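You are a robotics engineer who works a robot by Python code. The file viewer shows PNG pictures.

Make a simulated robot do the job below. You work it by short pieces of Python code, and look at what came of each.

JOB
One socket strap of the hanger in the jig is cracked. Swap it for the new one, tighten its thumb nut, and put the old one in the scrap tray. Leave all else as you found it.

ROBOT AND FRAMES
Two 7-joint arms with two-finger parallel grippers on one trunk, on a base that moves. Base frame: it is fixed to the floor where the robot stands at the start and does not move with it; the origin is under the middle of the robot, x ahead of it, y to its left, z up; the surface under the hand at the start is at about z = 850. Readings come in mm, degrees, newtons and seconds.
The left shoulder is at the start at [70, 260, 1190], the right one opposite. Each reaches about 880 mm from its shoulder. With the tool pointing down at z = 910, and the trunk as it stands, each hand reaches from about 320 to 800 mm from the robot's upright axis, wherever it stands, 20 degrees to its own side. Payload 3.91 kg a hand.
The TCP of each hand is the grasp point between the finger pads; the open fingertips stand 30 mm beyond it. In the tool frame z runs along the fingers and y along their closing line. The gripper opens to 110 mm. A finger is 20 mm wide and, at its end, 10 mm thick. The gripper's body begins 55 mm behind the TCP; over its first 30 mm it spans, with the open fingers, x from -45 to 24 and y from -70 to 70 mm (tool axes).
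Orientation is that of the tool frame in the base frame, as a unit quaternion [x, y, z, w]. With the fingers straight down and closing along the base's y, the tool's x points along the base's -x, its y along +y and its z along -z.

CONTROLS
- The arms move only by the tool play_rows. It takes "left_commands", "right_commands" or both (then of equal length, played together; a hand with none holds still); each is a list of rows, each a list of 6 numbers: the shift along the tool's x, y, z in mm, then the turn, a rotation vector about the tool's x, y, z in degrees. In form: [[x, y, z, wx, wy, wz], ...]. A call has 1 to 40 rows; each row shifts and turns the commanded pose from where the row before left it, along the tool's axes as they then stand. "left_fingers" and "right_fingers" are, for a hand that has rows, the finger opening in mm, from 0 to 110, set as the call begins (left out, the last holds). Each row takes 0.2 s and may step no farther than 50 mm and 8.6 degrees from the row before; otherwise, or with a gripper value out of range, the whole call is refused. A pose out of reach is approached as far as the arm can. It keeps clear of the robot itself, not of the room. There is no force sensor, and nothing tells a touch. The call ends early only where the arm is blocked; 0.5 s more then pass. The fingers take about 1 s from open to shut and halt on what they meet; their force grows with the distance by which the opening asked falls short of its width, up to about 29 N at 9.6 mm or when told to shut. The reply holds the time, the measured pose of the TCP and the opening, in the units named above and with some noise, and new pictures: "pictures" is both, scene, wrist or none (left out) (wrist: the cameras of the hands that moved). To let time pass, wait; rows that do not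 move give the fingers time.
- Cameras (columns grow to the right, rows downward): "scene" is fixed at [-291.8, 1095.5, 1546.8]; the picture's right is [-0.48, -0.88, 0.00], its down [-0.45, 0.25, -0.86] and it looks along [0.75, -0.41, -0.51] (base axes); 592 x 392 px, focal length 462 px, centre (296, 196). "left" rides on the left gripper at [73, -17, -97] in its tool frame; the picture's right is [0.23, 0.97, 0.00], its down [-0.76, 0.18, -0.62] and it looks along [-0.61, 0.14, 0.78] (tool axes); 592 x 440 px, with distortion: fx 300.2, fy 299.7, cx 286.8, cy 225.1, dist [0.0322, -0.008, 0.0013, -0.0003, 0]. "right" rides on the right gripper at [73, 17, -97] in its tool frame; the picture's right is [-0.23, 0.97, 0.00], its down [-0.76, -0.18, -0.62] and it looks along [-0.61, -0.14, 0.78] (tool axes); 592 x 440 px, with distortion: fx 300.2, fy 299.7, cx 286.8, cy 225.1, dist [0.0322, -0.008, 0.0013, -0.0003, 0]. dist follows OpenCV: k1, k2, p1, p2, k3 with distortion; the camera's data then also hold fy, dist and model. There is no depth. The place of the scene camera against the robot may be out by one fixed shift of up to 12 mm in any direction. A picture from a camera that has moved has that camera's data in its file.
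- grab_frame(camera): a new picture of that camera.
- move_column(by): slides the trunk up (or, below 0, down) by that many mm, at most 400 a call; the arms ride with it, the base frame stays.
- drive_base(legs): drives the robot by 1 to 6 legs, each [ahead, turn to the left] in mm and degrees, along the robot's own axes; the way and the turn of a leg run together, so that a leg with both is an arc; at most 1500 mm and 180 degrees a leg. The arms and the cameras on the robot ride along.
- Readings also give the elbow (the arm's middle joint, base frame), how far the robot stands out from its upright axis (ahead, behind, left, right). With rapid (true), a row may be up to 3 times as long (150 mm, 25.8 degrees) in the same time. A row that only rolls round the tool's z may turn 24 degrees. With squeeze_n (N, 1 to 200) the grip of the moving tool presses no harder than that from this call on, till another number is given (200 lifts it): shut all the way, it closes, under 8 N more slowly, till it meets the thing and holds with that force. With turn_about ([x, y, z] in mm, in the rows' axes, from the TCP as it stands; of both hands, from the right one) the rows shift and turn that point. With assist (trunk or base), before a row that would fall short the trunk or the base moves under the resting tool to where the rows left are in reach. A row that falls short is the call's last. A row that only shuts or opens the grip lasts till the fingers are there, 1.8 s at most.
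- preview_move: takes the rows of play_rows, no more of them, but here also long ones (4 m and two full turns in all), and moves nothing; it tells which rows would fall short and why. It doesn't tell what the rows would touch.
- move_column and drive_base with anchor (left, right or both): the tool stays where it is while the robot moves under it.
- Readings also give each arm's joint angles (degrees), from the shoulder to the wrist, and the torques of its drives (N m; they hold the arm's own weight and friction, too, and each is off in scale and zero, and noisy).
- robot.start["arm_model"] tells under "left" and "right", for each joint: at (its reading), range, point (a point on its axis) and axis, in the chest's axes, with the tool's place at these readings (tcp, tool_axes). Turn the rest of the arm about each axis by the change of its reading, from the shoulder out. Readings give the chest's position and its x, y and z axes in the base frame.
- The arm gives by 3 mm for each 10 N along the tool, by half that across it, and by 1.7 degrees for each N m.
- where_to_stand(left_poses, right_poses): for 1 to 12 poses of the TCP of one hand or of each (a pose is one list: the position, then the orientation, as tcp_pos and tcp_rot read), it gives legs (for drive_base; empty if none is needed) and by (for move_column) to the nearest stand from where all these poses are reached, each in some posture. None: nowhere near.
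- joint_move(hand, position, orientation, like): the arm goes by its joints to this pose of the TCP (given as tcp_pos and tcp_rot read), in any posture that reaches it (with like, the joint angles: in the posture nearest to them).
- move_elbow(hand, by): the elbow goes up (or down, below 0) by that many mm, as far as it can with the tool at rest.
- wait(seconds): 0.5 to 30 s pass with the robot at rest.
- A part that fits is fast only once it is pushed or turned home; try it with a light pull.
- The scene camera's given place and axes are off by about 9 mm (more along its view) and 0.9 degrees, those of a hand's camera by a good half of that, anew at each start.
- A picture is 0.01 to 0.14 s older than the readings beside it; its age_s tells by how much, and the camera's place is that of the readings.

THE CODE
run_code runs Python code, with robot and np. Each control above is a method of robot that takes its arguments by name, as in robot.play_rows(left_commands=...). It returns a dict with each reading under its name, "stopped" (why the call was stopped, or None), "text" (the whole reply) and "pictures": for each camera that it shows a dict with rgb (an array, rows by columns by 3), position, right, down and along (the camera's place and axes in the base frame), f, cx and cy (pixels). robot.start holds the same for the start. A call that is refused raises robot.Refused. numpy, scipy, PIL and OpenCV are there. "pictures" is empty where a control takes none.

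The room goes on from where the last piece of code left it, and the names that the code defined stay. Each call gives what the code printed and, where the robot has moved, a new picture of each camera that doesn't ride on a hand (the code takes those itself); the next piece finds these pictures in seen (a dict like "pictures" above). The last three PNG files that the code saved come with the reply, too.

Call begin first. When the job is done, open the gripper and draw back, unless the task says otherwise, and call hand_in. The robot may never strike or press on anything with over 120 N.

Request:
begin()

```text
The code runs in /workdir/runs/start0.
time: 0.0
left_tcp_pos: [379.3, 491.7, 1067.6]
left_tcp_rot: [0.001, 1.0, 0.0, -0.001]
left_finger_gap: 110.1
left_joint angles: [-15.0, 124.2, 13.2, 120.5, -68.1, 25.6, 134.1]
left_joint torques: [8.4, 19.42, 7.87, -4.85, -0.04, 0.0, 0.28]
left_elbow: [155.9, 570.8, 1392.0]
right_tcp_pos: [451.7, 64.5, 1095.6]
right_tcp_rot: [-0.001, 1.0, 0.0, -0.001]
right_finger_gap: 109.8
right_joint angles: [122.2, -9.0, -99.8, 87.4, -76.2, 32.4, -172.5]
right_joint torques: [17.42, 4.7, 5.15, -3.97, 0.1, 0.08, 0.08]
right_elbow: [386.6, -171.0, 1382.3]
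trunk travel left (down, up): [-700.0, 240.0]
robot x, y, heading: [1.0, -2.2, -0.1]
stands out: [499.0, 284.0, 653.0, 325.0]
chest position: [0.4, -0.1, 1189.9]
chest axes: [[1.0, 0.0, -0.0001], [0.0, 1.0, -0.0003], [0.0001, 0.0003, 1.0]]
at 0 s; pictures: scene
```

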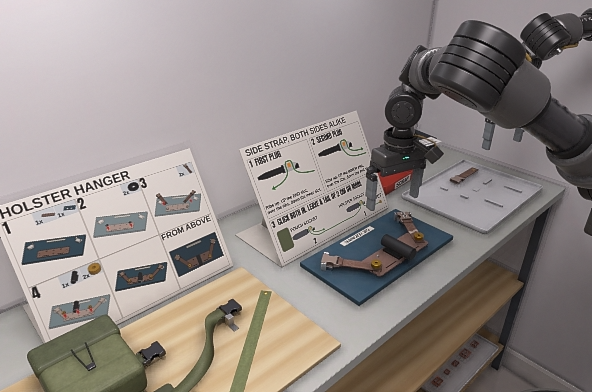

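```python
from PIL import Image
import cv2, json
print(robot.start.keys())
print(robot.start['arm_model'])
def save(p,name,s=2,crop=None):
    im=Image.fromarray(np.asarray(p['rgb']).astype(np.uint8))
    if crop: im=im.crop(crop)
    im=im.resize((int(im.width*s),int(im.height*s)),Image.LANCZOS)
    im.save(name)
P={}
for c in ['scene','left','right']:
    r=robot.grab_frame(camera=c)
    p=r['pictures'][c]
    P[c]=p
    print(c,{k:v for k,v in p.items() if k!='rgb'})
    save(p,c+'.png',2.5 if c=='scene' else 2)
```

```text
dict_keys(['stopped', 'text', 'time', 'left_tcp_pos', 'left_tcp_rot', 'left_finger_gap', 'left_joint angles', 'left_joint torques', 'left_elbow', 'right_tcp_pos', 'right_tcp_rot', 'right_finger_gap', 'right_joint angles', 'right_joint torques', 'right_elbow', 'trunk travel left (down, up)', 'robot x, y, heading', 'stands out', 'chest position', 'chest axes', 'pictures', 'arm_model'])
{'left': {'at': [-14.96, 124.21, 13.17, 120.55, -68.14, 25.63, 134.14], 'range': [[-66.0, 170.0], [-23.0, 147.0], [-147.0, 147.0], [2.0, 144.0], [-84.0, 84.0], [-115.0, 115.0], [-172.0, 172.0]], 'point': [[69.8, 187.5, 0.1], [69.8, 259.8, 0.2], [86.3, 353.7, 61.8], [155.4, 568.7, 203.6], [355.5, 465.7, 139.2], [378.8, 489.8, 69.3], [378.9, 489.8, 14.3]], 'axis': [[0.0, -1.0, -0.0003], [0.9662, 0.0001, -0.2579], [-0.145, -0.8268, -0.5434], [0.0125, 0.5477, -0.8366], [-0.6277, -0.647, -0.4329], [-0.7178, 0.6963, 0.0001], [-0.0001, -0.0003, 1.0]], 'slides': [False, False, False, False, False, False, False], 'tcp': [378.9, 489.8, -120.7], 'tool_axes': [[-1.0, -0.0002, -0.0001], [-0.0002, 1.0, 0.0003], [0.0001, 0.0003, -1.0]]}, 'right': {'at': [122.19, -8.96, -99.77, 87.36, -76.23, 32.41, -172.46], 'range': [[-66.0, 170.0], [-23.0, 147.0], [-147.0, 147.0], [2.0, 144.0], [-84.0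, 84.0], [-115.0, 115.0], [-172.0, 172.0]], 'point': [[69.8, -188.1, 0.0], [69.8, -260.5, 0.0], [164.7, -242.8, 59.8], [384.9, -171.4, 192.2], [410.6, 59.4, 162.3], [451.8, 64.9, 96.8], [451.8, 64.9, 41.8]], 'axis': [[0.0, -1.0, -0.0003], [0.5329, 0.0002, -0.8462], [0.8359, 0.1557, 0.5264], [-0.5475, 0.1673, 0.8199], [0.8368, 0.1107, 0.5362], [-0.1314, 0.9913, 0.0003], [0.0002, 0.0004, -1.0]], 'slides': [False, False, False, False, False, False, False], 'tcp': [451.8, 65.0, -93.2], 'tool_axes': [[-1.0, -0.0001, -0.0002], [-0.0001, 1.0, 0.0004], [0.0002, 0.0004, -1.0]]}}
scene {'position': array([-291.8, 1095.5, 1546.8]), 'right': array([-0.4791, -0.8778,  0.    ]), 'down': array([-0.4494,  0.2453, -0.859 ]), 'along': array([ 0.754 , -0.4115, -0.512 ]), 'f': 461.9, 'cx': 296.0, 'cy': 196.0, 'age_s': 0.102}
left {'position': array([ 307. ,  473.2, 1165. ]), 'right': array([-2.280e-01,  9.737e-01,  2.000e-04]), 'down': array([0.7619, 0.1783, 0.6226]), 'along': array([ 0.6062,  0.1422, -0.7825]), 'f': 300.2, 'cx': 286.8, 'cy': 225.1, 'fy': 299.7, 'dist': array([ 0.0322, -0.008 ,  0.0013, -0.0003,  0.    ]), 'model': 'radial', 'age_s': 0.124}
right {'position': array([ 379.5,   82.4, 1193.8]), 'right': array([0.2266, 0.974 , 0.    ]), 'down': array([ 0.7616, -0.1772,  0.6234]), 'along': array([ 0.6071, -0.1412, -0.7819]), 'f': 300.2, 'cx': 286.8, 'cy': 225.1, 'fy': 299.7, 'dist': array([ 0.0322, -0.008 ,  0.0013, -0.0003,  0.    ]), 'model': 'radial', 'age_s': 0.095}
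at 0 s; pictures: scene.png, left.png, right.png
```

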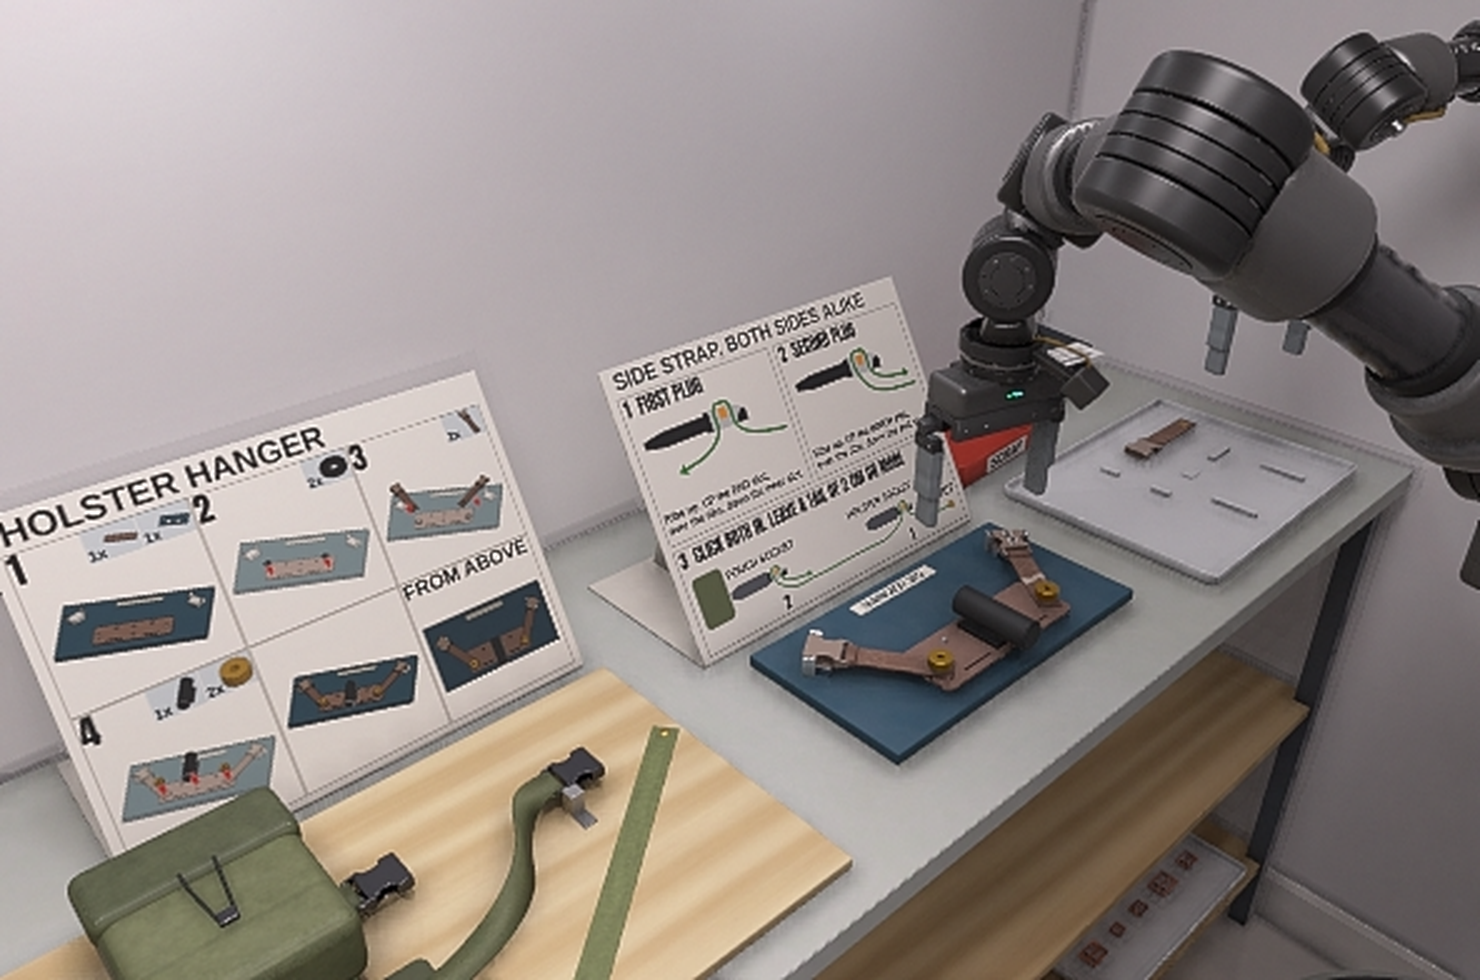

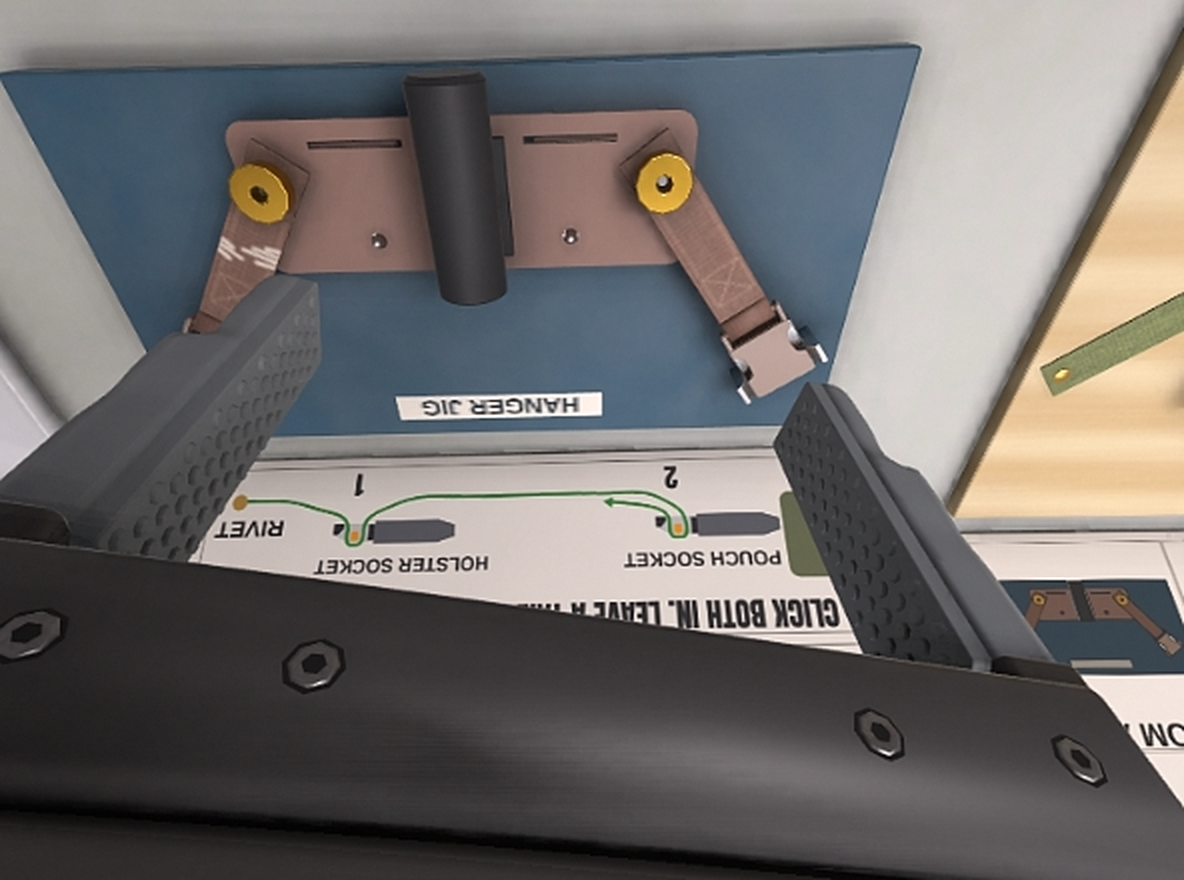

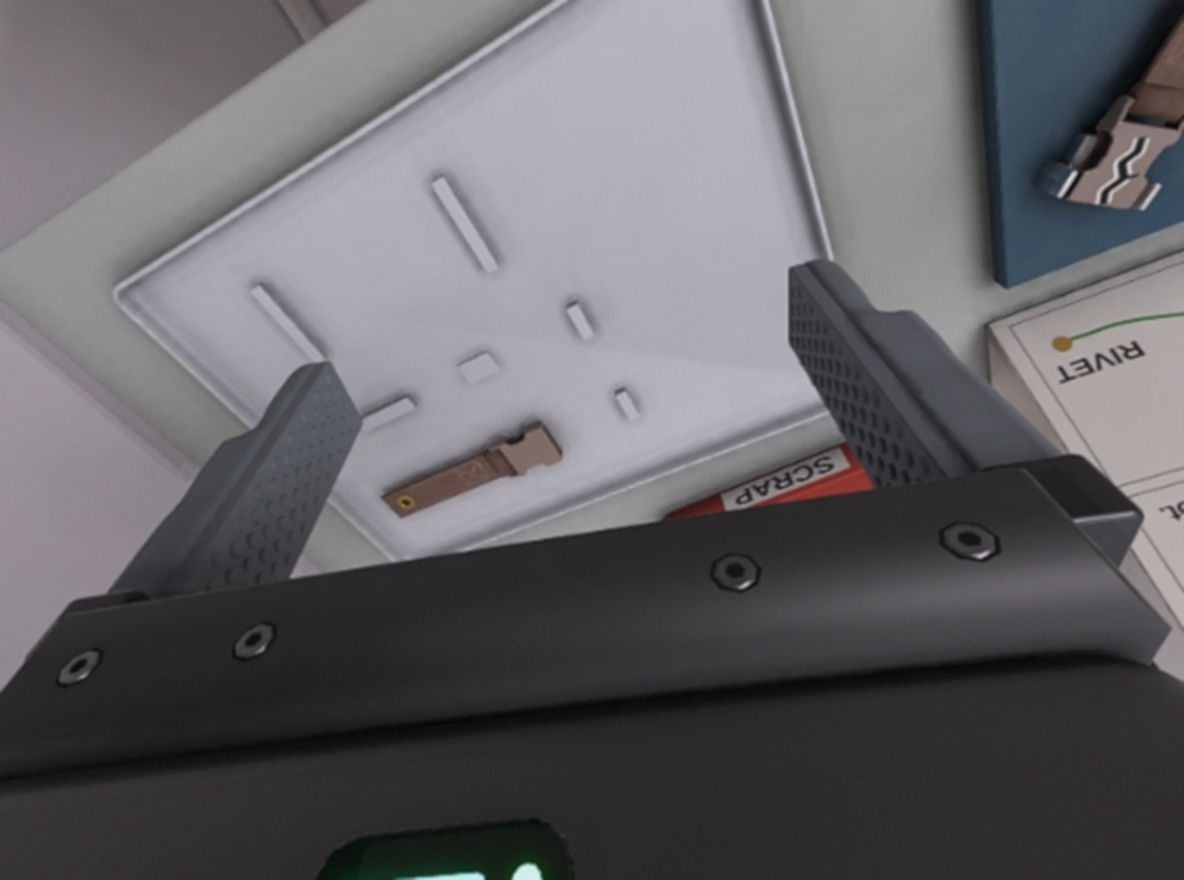

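```python
from scipy.spatial.transform import Rotation as Rot
import time
np.set_printoptions(precision=2,suppress=True,linewidth=160)
def cam_R(p): return np.array([p['right'],p['down'],p['along']],float).T
def KD(p):
    K=np.array([[p['f'],0,p['cx']],[0,p.get('fy',p['f']),p['cy']],[0,0,1.]])
    return K,np.array(p.get('dist',np.zeros(5)),float)
def ray(p,u,v):
    K,D=KD(p)
    x=cv2.undistortPoints(np.array([[[u,v]]],float),K,D)[0,0]
    d=cam_R(p)@np.array([x[0],x[1],1.]); return np.array(p['position'],float),d/np.linalg.norm(d)
def onz(p,u,v,z):
    o,d=ray(p,u,v); return o+d*(z-o[2])/d[2]
def proj(p,X):
    K,D=KD(p); X=np.atleast_2d(np.array(X,float))
    Xc=(X-np.array(p['position']))@cam_R(p)
    return cv2.projectPoints(Xc,np.zeros(3),np.zeros(3),K,D)[0][:,0,:]
def tri(obs):
    A=np.zeros((3,3));b=np.zeros(3);rs=[]
    for p,u,v in obs:
        o,d=ray(p,u,v);M=np.eye(3)-np.outer(d,d);A+=M;b+=M@o;rs.append((o,M))
    X=np.linalg.solve(A,b)
    return X,[round(float(np.linalg.norm(M@(X-o))),2) for o,M in rs]
print('nutR',tri([(P['scene'],1047/2.5,589/2.5),(P['left'],259/2,193/2)]))
print('nutL',tri([(P['scene'],940/2.5,660/2.5),(P['left'],664/2,183/2)]))
print('jig corner',tri([(P['scene'],897/2.5,755/2.5),(P['left'],920/2,47/2)]))
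print('jig corner',tri([(P['scene'],1133/2.5,591/2.5),(P['left'],0/2,73/2)]))
print('new eye',tri([(P['scene'],1187/2.5,424/2.5),(P['right'],405/2,502/2)]))
print('new socket',tri([(P['scene'],1140/2.5,448/2.5),(P['right'],533/2,450/2)]))
save(P['scene'],'a.png',5,(0,140,240,350))
save(P['scene'],'b.png',6,(290,140,550,310))
```

```text
nutR (array([434.83, 329.14, 825.34]), [3.04, 3.04])
nutL (array([368.43, 529.14, 858.26]), [7.55, 7.55])
jig corner (array([295.66, 625.66, 841.68]), [5.09, 5.09])
jig corner (array([423.33, 194.61, 784.98]), [5.75, 5.75])
new eye (array([ 694.02, -153.03,  795.76]), [15.26, 15.26])
new socket (array([654.4 , -21.77, 809.45]), [13.33, 13.33])
at 0 s; pictures: a.png, b.png
```

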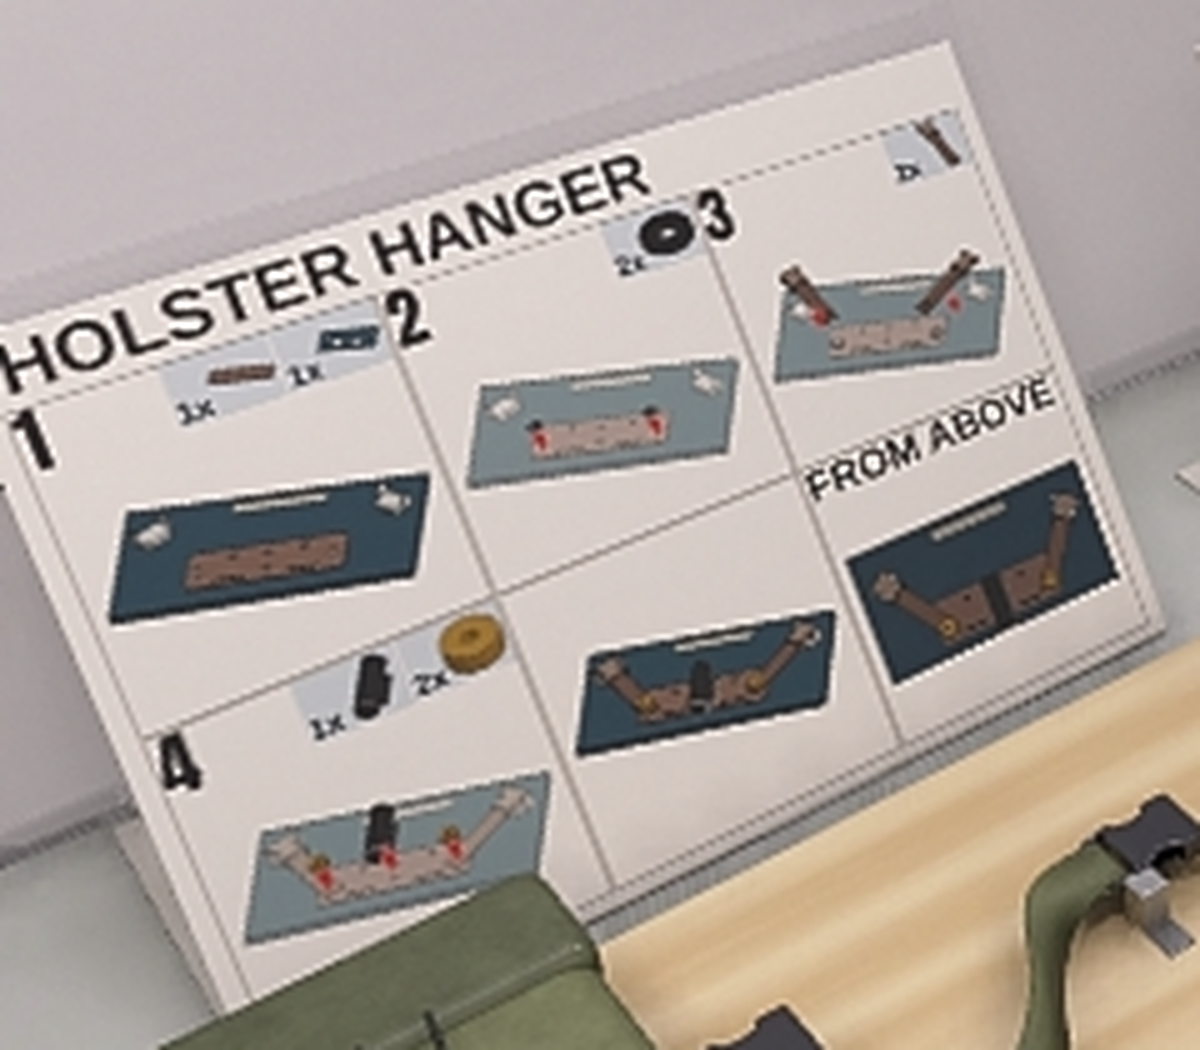

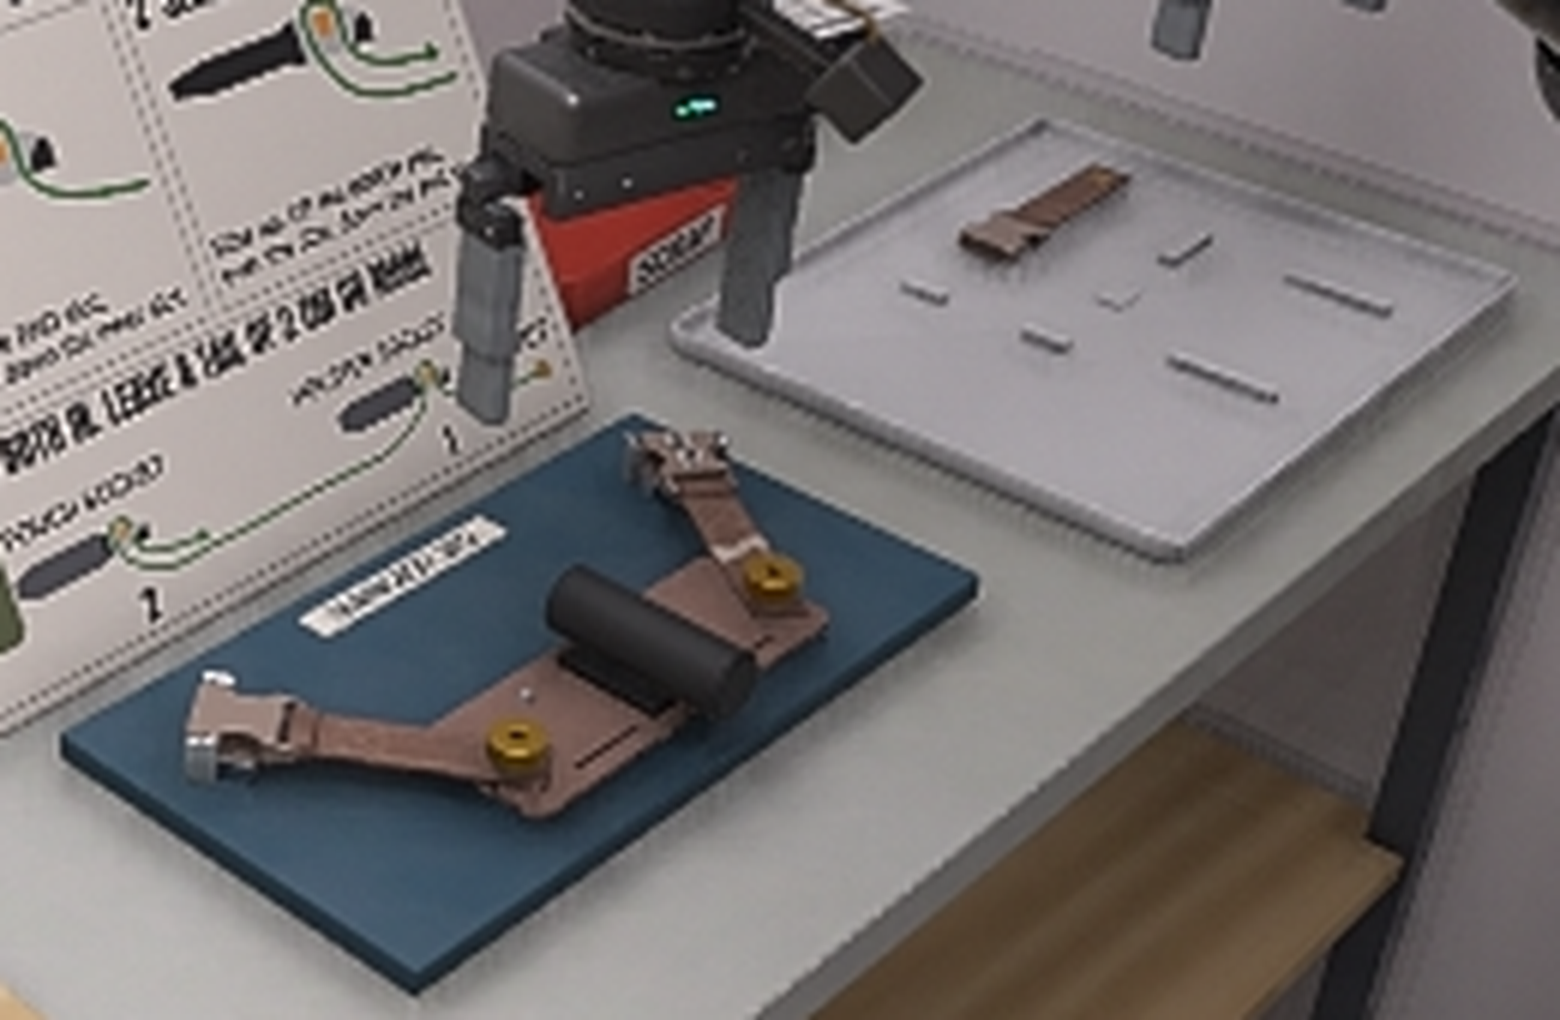

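```python
R0=np.diag([-1.,1,-1])
def Rz(d): return Rot.from_euler('z',d,degrees=True).as_matrix()
def Ry(d): return Rot.from_euler('y',d,degrees=True).as_matrix()
def Rx(d): return Rot.from_euler('x',d,degrees=True).as_matrix()
def down(yaw): return Rz(yaw)@R0
LAST={'r':robot.start}
def meas(h,r=None):
    r=r or LAST['r']
    return np.array(r[h+'_tcp_pos'],float),Rot.from_quat(r[h+'_tcp_rot']).as_matrix()
CMD={h:meas(h) for h in ('left','right')}
def yaw_of(R): 
    M=R@R0.T; return np.degrees(np.arctan2(M[1,0],M[0,0]))
def rows_to(p0,Ra,p1,Rb,step=30,astep=6,n=None):
    rv=Rot.from_matrix(Ra.T@Rb).as_rotvec()
    ang=np.degrees(np.linalg.norm(rv)); d=np.linalg.norm(p1-p0)
    if n is None: n=max(1,int(np.ceil(max(d/step,ang/astep))))
    rows=[];R=Ra.copy()
    for i in range(n):
        rows.append(list(map(float,R.T@(p1-p0)/n))+list(map(float,np.degrees(rv/n))))
        R=R@Rot.from_rotvec(rv/n).as_matrix()
    return rows
def apply_rows(p,R,rows):
    p=p.copy();R=R.copy()
    for w in rows:
        p=p+R@np.array(w[:3]);R=R@Rot.from_rotvec(np.radians(w[3:])).as_matrix()
    return p,R
def status(h,r=None):
    r=r or LAST['r'];p,R=meas(h,r)
    e=p-CMD[h][0]; er=np.degrees(Rot.from_matrix(R@CMD[h][1].T).as_rotvec())
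    print(h,'t',r['time'],'pos',p,'yaw %.1f'%yaw_of(R),'err',e,er,'gap',r[h+'_finger_gap'],'J',np.round(r[h+'_joint angles']).astype(int),'STOP:'+str(r['stopped']) if r['stopped'] else '')
def play(h,rows,fingers=None,quiet=False,**kw):
    for i in range(0,len(rows),40):
        a={h+'_commands':rows[i:i+40]}
        if fingers is not None: a[h+'_fingers']=float(fingers)
        r=robot.play_rows(**a,**kw);LAST['r']=r
        CMD[h]=apply_rows(*CMD[h],rows[i:i+40])
        if r['stopped']:
            print(r['text']); status(h); CMD[h]=meas(h); raise RuntimeError('stopped')
    if not quiet: status(h)
    return r
def go(h,p=None,R=None,fingers=None,step=30,astep=6,n=None,quiet=False,**kw):
    p0,Ra=CMD[h]
    p=p0 if p is None else np.array(p,float)
    if R is None: R=Ra
    elif np.isscalar(R): R=down(R)
    return play(h,rows_to(p0,Ra,p,R,step,astep,n),fingers,quiet,**kw)
def prev(h,targets):
    p0,Ra=CMD[h];rows=[]
    for p,R in targets:
        if np.isscalar(R): R=down(R)
        p=np.array(p,float)
        rows+=rows_to(p0,Ra,p,R,400,45);p0,Ra=p,R
    r=robot.preview_move(**{h+'_commands':rows})
    print(len(rows),r['text'])
SH=[]
def shot(h,name=None,s=2,crop=None):
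    r=robot.grab_frame(camera=h);p=r['pictures'][h]
    if h!='scene':
        if h+'_tcp_pos' in r: LAST['r']=r
        p['tcp']=meas(h);p['hand']=h;p['cmd']=CMD[h];p['gap']=LAST['r'][h+'_finger_gap']
    p['id']=len(SH);SH.append(p)
    if name: save(p,name,s,crop)
    print('shot',p['id'],h)
    return p
p=shot('left')
print(robot.grab_frame(camera='left').keys())
go('left',[380,400,1065],0)
shot('left','a.png')
go('left',[430,340,1065],0)
shot('left','b.png')
```

```text
shot 0 left
dict_keys(['stopped', 'text', 'taken', 'pictures'])
left t 1.4 pos [ 380.2  398.  1066.7] yaw -0.1 err [ 0.2 -2.   1.7] [ 0.11  0.11 -0.11] gap 110.1 J [-22 132  24 131 -60  25 155] 
shot 1 left
left t 2.6 pos [ 429.6  340.  1067.5] yaw -0.1 err [-0.4  0.   2.5] [ 0.    0.11 -0.11] gap 110.1 J [-36 138  39 125 -61  26 162] 
shot 2 left
at 3 s; pictures: scene, a.png, b.png
```

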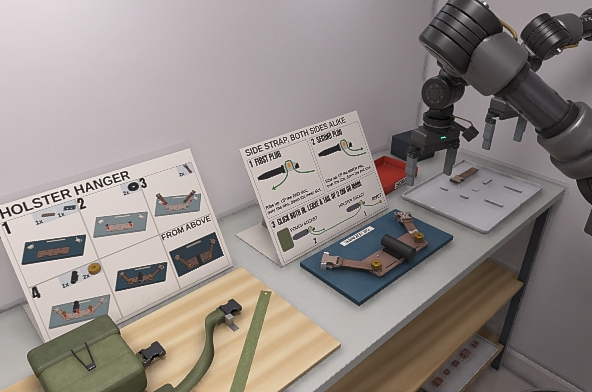

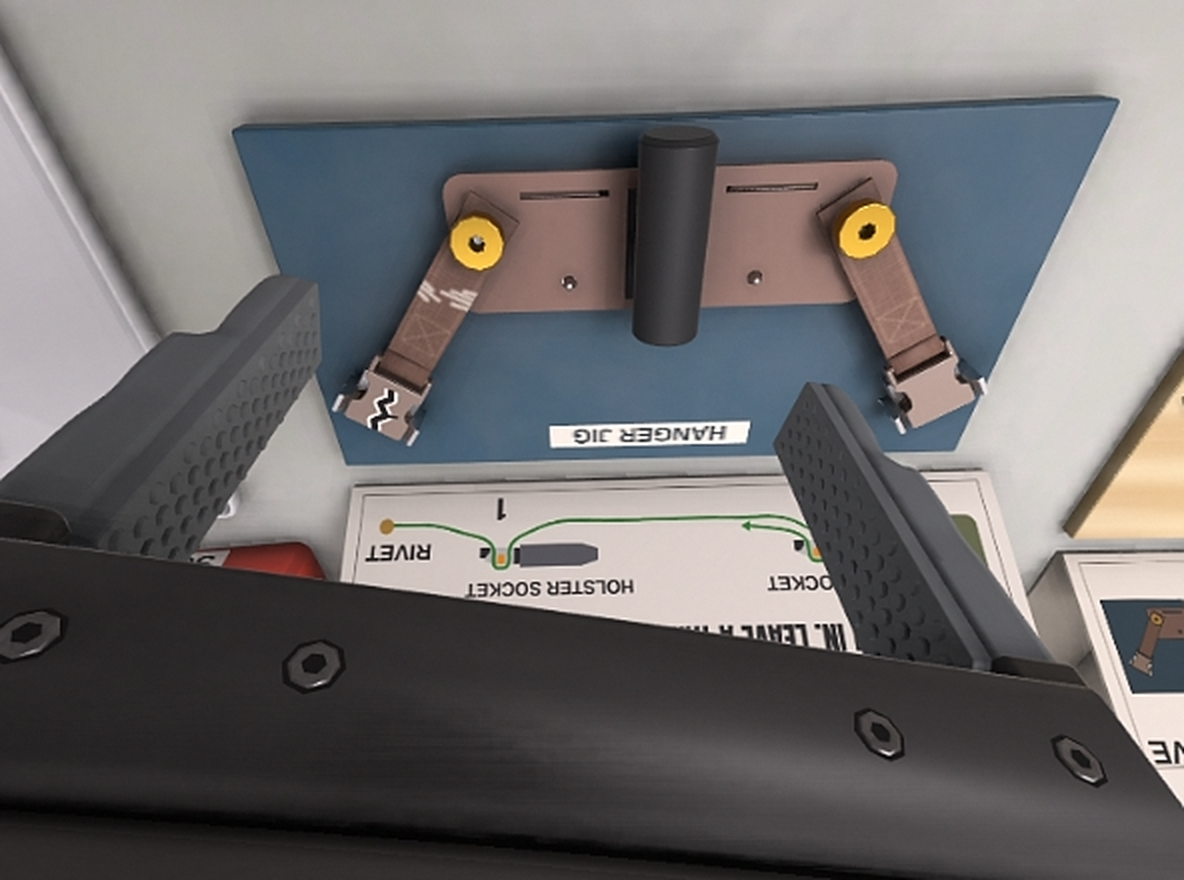

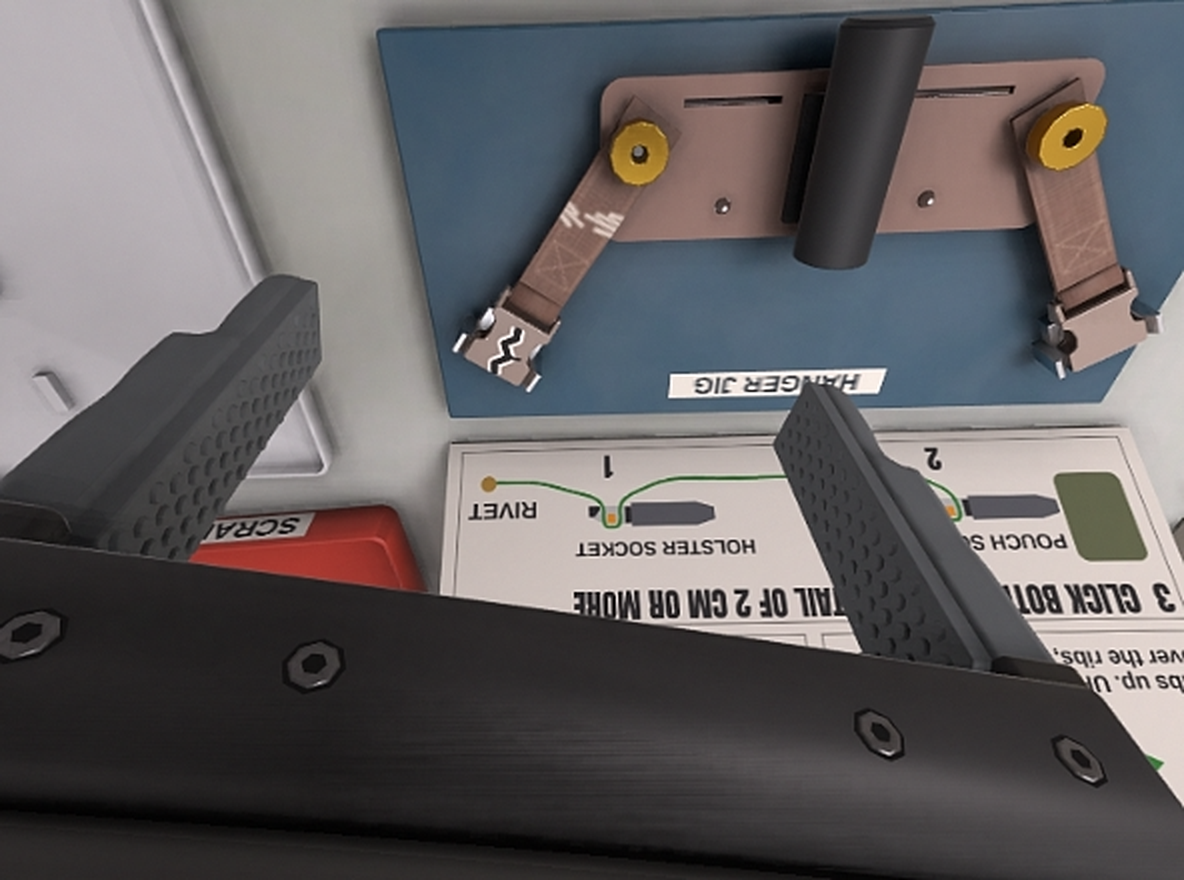

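```python
A=[];B=[]
for i in range(8):
    r=robot.wait(seconds=0.5);LAST['r']=r
    A.append(r['left_tcp_pos']+r['left_tcp_rot']+r['right_tcp_pos']+r['right_tcp_rot']+[r['left_finger_gap']])
    g=robot.grab_frame(camera='left');q=g['pictures']['left']
    B.append(list(q['position'])+list(q['along']*1000))
np.set_printoptions(precision=3)
print(np.array(A));print(np.array(B));print(r['text']);print(g['text'],g['taken'])
np.set_printoptions(precision=2)
S=SH
for n,o in {'nutR':[(259,193),(477,242),(639,152)],'nutL':[(664,183),(867,231),(1073,138)],'pinR':[(379,241),(569,283),(723,206)],'pinL':[(570,236),(755,278),(927,199)]}.items():
    print(n,tri([(S[i],u/2,v/2) for i,(u,v) in enumerate(o)]))
print(tri([(S[1],233/2,130/2),(S[2],378/2,33/2)]))
print(tri([(S[1],346/2,464/2),(S[2],450/2,417/2)]))
print(tri([(S[1],383/2,410/2),(S[2],508/2,350/2)]))
```

```text
[[ 430.     338.5   1067.       0.001    1.       0.      -0.001  452.1     65.6   1096.7     -0.001    1.       0.      -0.001  110.1  ]
 [ 430.     338.6   1067.       0.001    1.       0.      -0.001  452.1     65.6   1096.7     -0.001    1.       0.      -0.001  110.1  ]
 [ 430.     338.6   1067.       0.001    1.       0.      -0.001  452.1     65.6   1096.7     -0.001    1.       0.      -0.001  110.1  ]
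 [ 430.     338.7   1067.       0.001    1.       0.      -0.001  452.1     65.6   1096.7     -0.001    1.       0.      -0.001  110.1  ]
 [ 430.     338.7   1067.       0.001    1.       0.      -0.001  452.1     65.7   1096.7     -0.001    1.       0.      -0.001  110.1  ]
 [ 430.     338.7   1067.       0.001    1.       0.      -0.001  452.1     65.7   1096.7     -0.001    1.       0.      -0.001  110.1  ]
 [ 430.     338.7   1067.       0.001    1.       0.      -0.001  452.1     65.7   1096.7     -0.001    1.       0.      -0.001  110.1  ]
 [ 430.     338.7   1066.9      0.001    1.       0.      -0.001  452.1     65.7   1096.7     -0.001    1.       0.      -0.001  110.1  ]]
[[ 357.2  321.6 1163.6  606.7  142.5 -782.2]
 [ 357.2  321.7 1163.6  606.5  142.4 -782.3]
 [ 357.2  321.7 1163.7  606.5  142.4 -782.3]
 [ 357.2  321.8 1163.6  606.5  142.3 -782.3]
 [ 357.2  321.8 1163.6  606.5  142.3 -782.3]
 [ 357.2  321.8 1163.6  606.5  142.3 -782.3]
 [ 357.2  321.8 1163.6  606.5  142.3 -782.3]
 [ 357.2  321.8 1163.6  606.5  142.3 -782.3]]
time: 6.6
left_tcp_pos: [430.0, 338.7, 1066.9]
left_tcp_rot: [0.001, 1.0, 0.0, -0.001]
left_finger_gap: 110.1
left_joint angles: [-36.0, 138.1, 39.3, 124.8, -61.1, 25.5, 162.0]
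left_joint torques: [11.67, 10.18, 7.5, -5.02, 0.07, 0.1, 0.21]
left_elbow: [263.0, 499.2, 1416.4]
right_tcp_pos: [452.1, 65.7, 1096.7]
right_tcp_rot: [-0.001, 1.0, 0.0, -0.001]
right_finger_gap: 109.8
right_joint angles: [122.2, -9.0, -99.8, 87.3, -76.2, 32.4, -172.5]
right_joint torques: [17.6, 4.63, 5.39, -4.14, 0.07, 0.07, 0.1]
right_elbow: [386.6, -171.0, 1382.3]
trunk travel left (down, up): [-700.0, 240.0]
robot x, y, heading: [1.0, -2.2, -0.1]
stands out: [499.0, 284.0, 579.0, 325.0]
chest position: [0.4, -0.2, 1190.1]
chest axes: [[1.0, 0.0, -0.0002], [0.0, 1.0, -0.0002], [0.0002, 0.0002, 1.0]]
taken 
nutR (array([407.52, 361.54, 899.05]), [1.36, 0.62, 1.08])
nutL (array([364.75, 525.26, 899.92]), [0.86, 0.35, 0.51])
pinR (array([422.97, 406.84, 883.5 ]), [1.16, 0.83, 0.98])
pinL (array([399.97, 493.19, 884.49]), [0.89, 0.25, 0.77])
(array([393.26, 252.98, 876.12]), [0.75, 0.75])
(array([567.26, 299.58, 881.83]), [0.07, 0.07])
(array([504.02, 324.79, 904.58]), [0.23, 0.23])
at 7 s; pictures: scene
```

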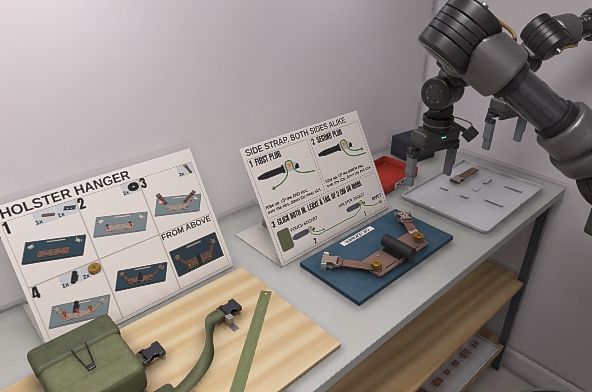

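```python
def settle(t=0.5):
    LAST['r']=robot.wait(seconds=t); return LAST['r']
def sshot(h,name=None,s=2,crop=None):
    settle(); return shot(h,name,s,crop)
CMD['left']=(meas('left')[0],down(0)); CMD['right']=(meas('right')[0],down(0))
sshot('left')
go('left',[407,361,1000],0); sshot('left','a.png')
go('left',[407,361,1000],-60,astep=8); sshot('left')
go('left',[407,361,1000],-120,astep=8); sshot('left','b.png')
go('left',[407,361,1000],-180,astep=8); sshot('left','c.png')
```

```text
shot 3 left
left t 8.2 pos [407.9 361.9 999.9] yaw -0.1 err [ 0.9  0.9 -0.1] [-0.11  0.11 -0.11] gap 110.1 J [-42 133  35 130 -58  14 161] 
shot 4 left
left t 10.7 pos [ 407.6  360.4 1000.9] yaw -60.1 err [ 0.6 -0.6  0.9] [-0.04  0.16 -0.1 ] gap 110.1 J [-41 134  34 130 -58  14 101] 
shot 5 left
left t 13.2 pos [ 407.5  360.1 1000.4] yaw -119.7 err [ 0.5 -0.9  0.4] [-0.04 -0.16  0.26] gap 110.1 J [-41 134  33 130 -57  14  42] 
shot 6 left
left t 15.6 pos [ 407.7  360.5 1000.6] yaw -179.8 err [ 0.7 -0.5  0.6] [-0.11 -0.    0.23] gap 110.1 J [-41 134  33 130 -57  14 -18] 
shot 7 left
at 16 s; pictures: scene, a.png, b.png, c.png
```

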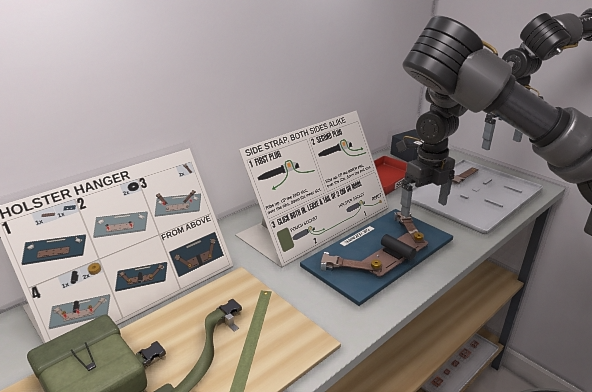

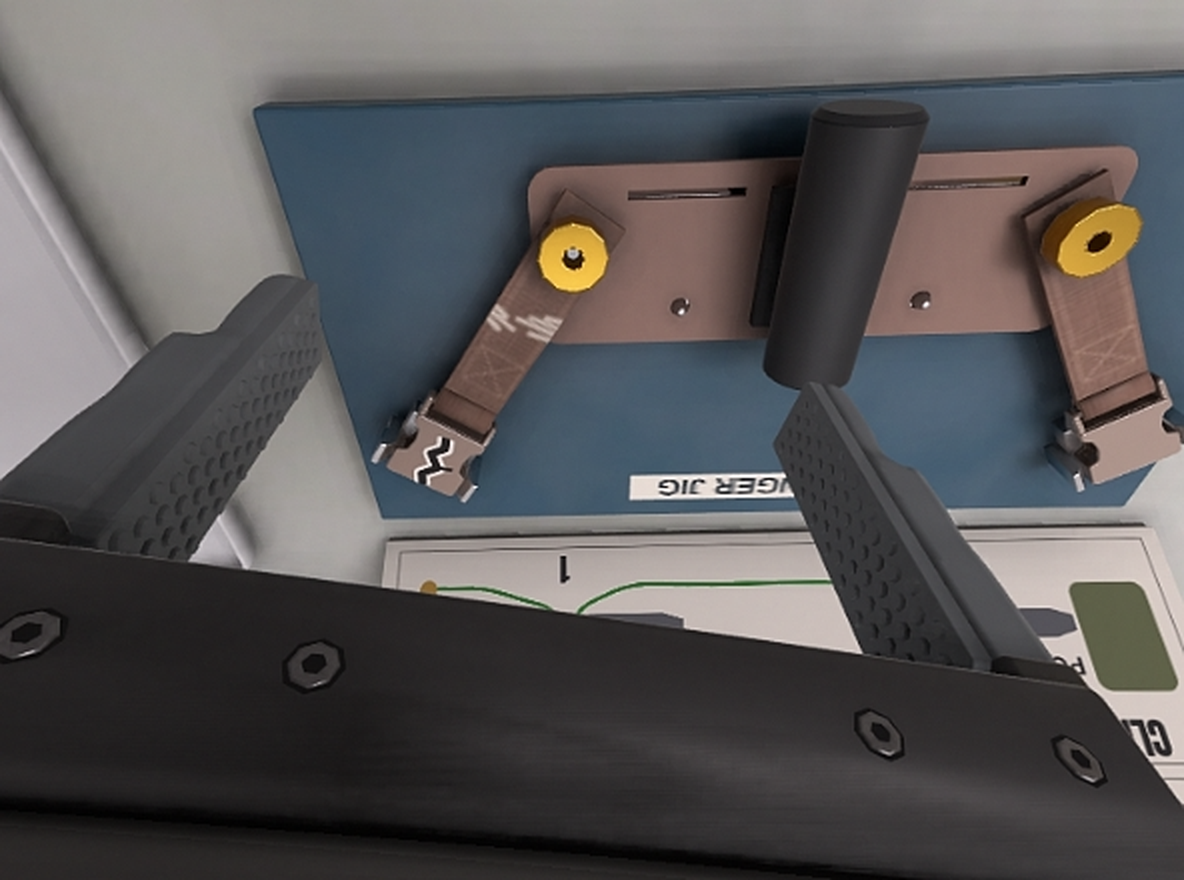

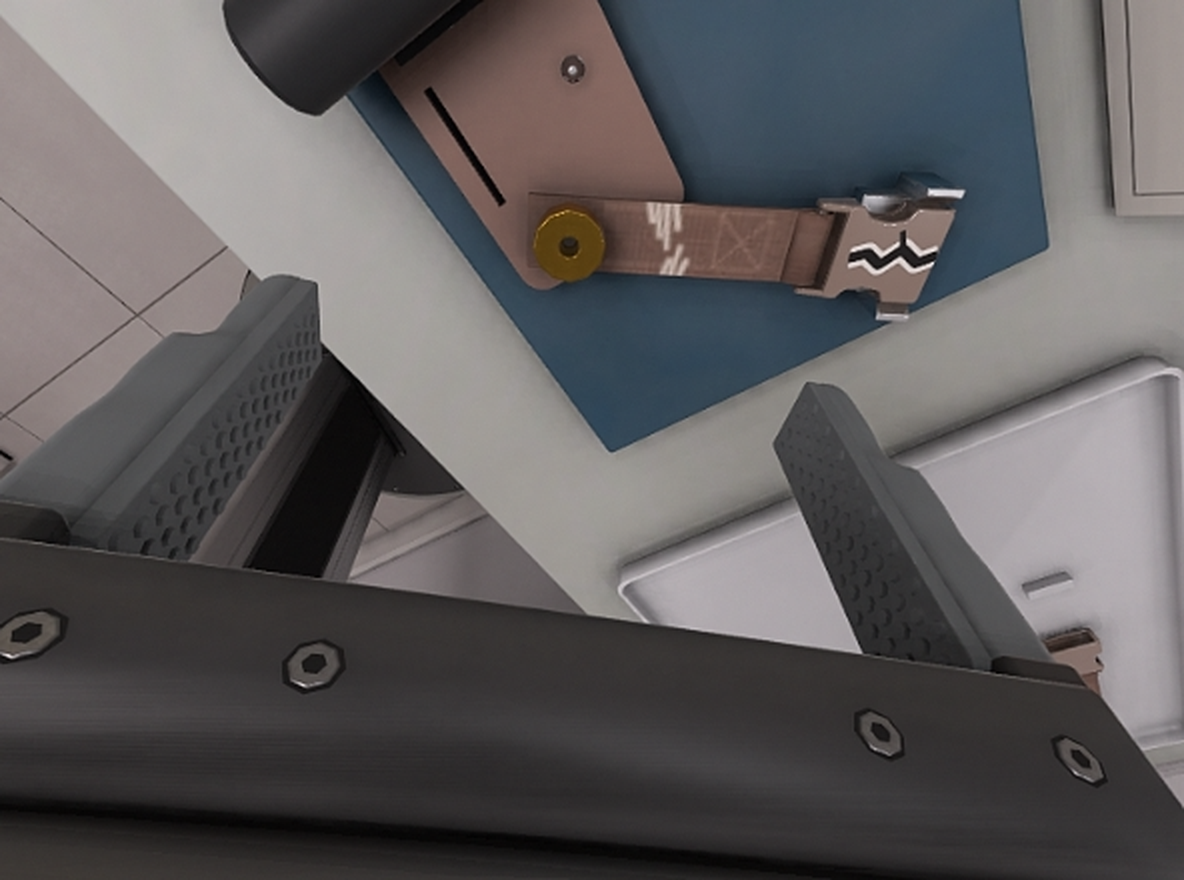

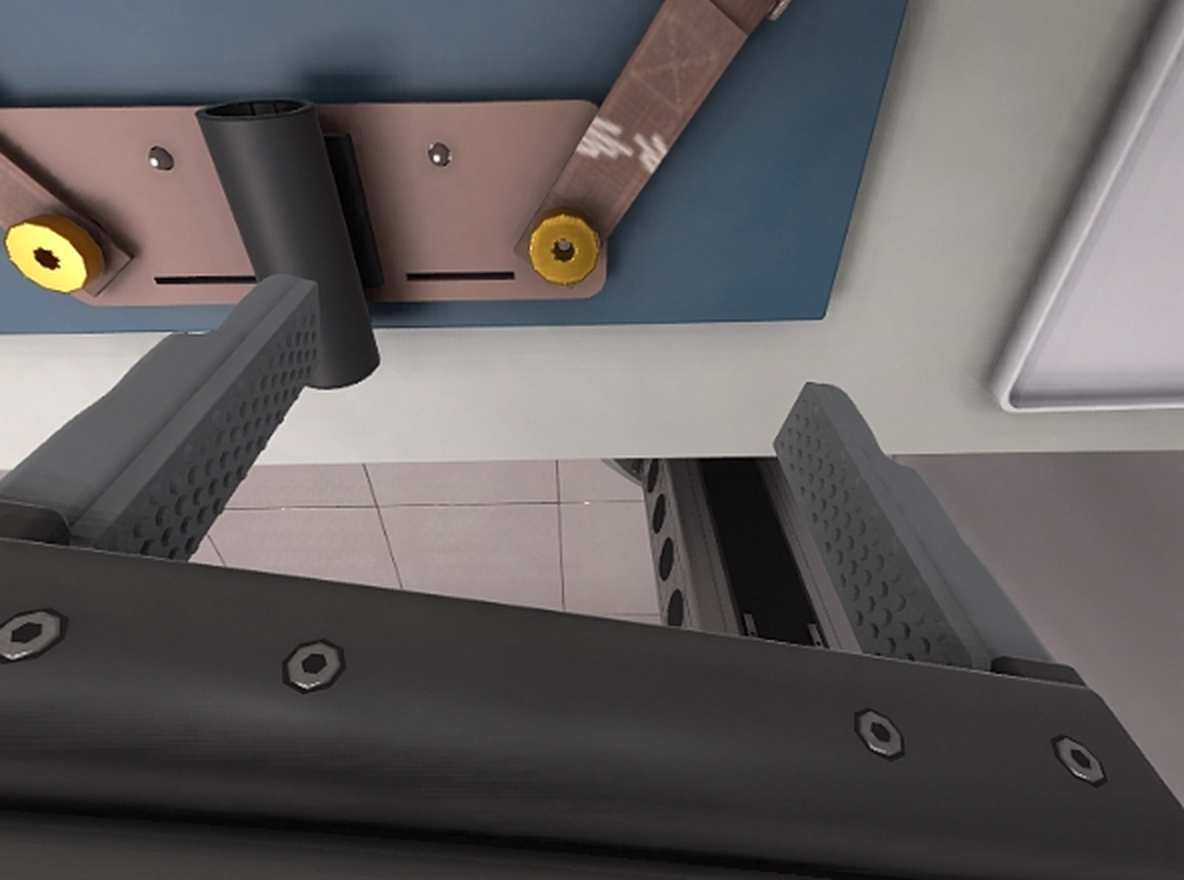

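```python
go('left',[407,361,1000],-240,astep=8); sshot('left','a.png')
go('left',[407,361,1000],-300,astep=8); sshot('left')
go('left',[440,345,975],-300,astep=8); sshot('left','b.png')
go('left',[440,345,975],-200,astep=8,quiet=True);
go('left',[450,340,975],-110,astep=8); sshot('left','c.png')
```

```text
left t 18.2 pos [406.4 361.5 999.6] yaw 119.9 err [-0.6  0.5 -0.4] [-0.26  0.02 -0.1 ] gap 110.1 J [-41 134  32 130 -56  14 -78] 
shot 8 left
left t 20.7 pos [407.  361.4 999.1] yaw 60.3 err [ 0.   0.4 -0.9] [-0.04 -0.16  0.26] gap 110.1 J [ -40  135   31  130  -55   14 -138] 
shot 9 left
left t 22.1 pos [440.  345.4 975. ] yaw 60.4 err [ 0.   0.4 -0. ] [-0.04 -0.16  0.36] gap 110.1 J [ -47  140   33  124  -52   13 -138] 
shot 10 left
left t 28.5 pos [452.1 339.9 974.3] yaw -109.6 err [ 2.1 -0.1 -0.7] [-0.06 -0.32  0.37] gap 110.1 J [-52 137  41 122 -58  12  51] 
shot 11 left
at 29 s; pictures: scene, a.png, b.png, c.png
```

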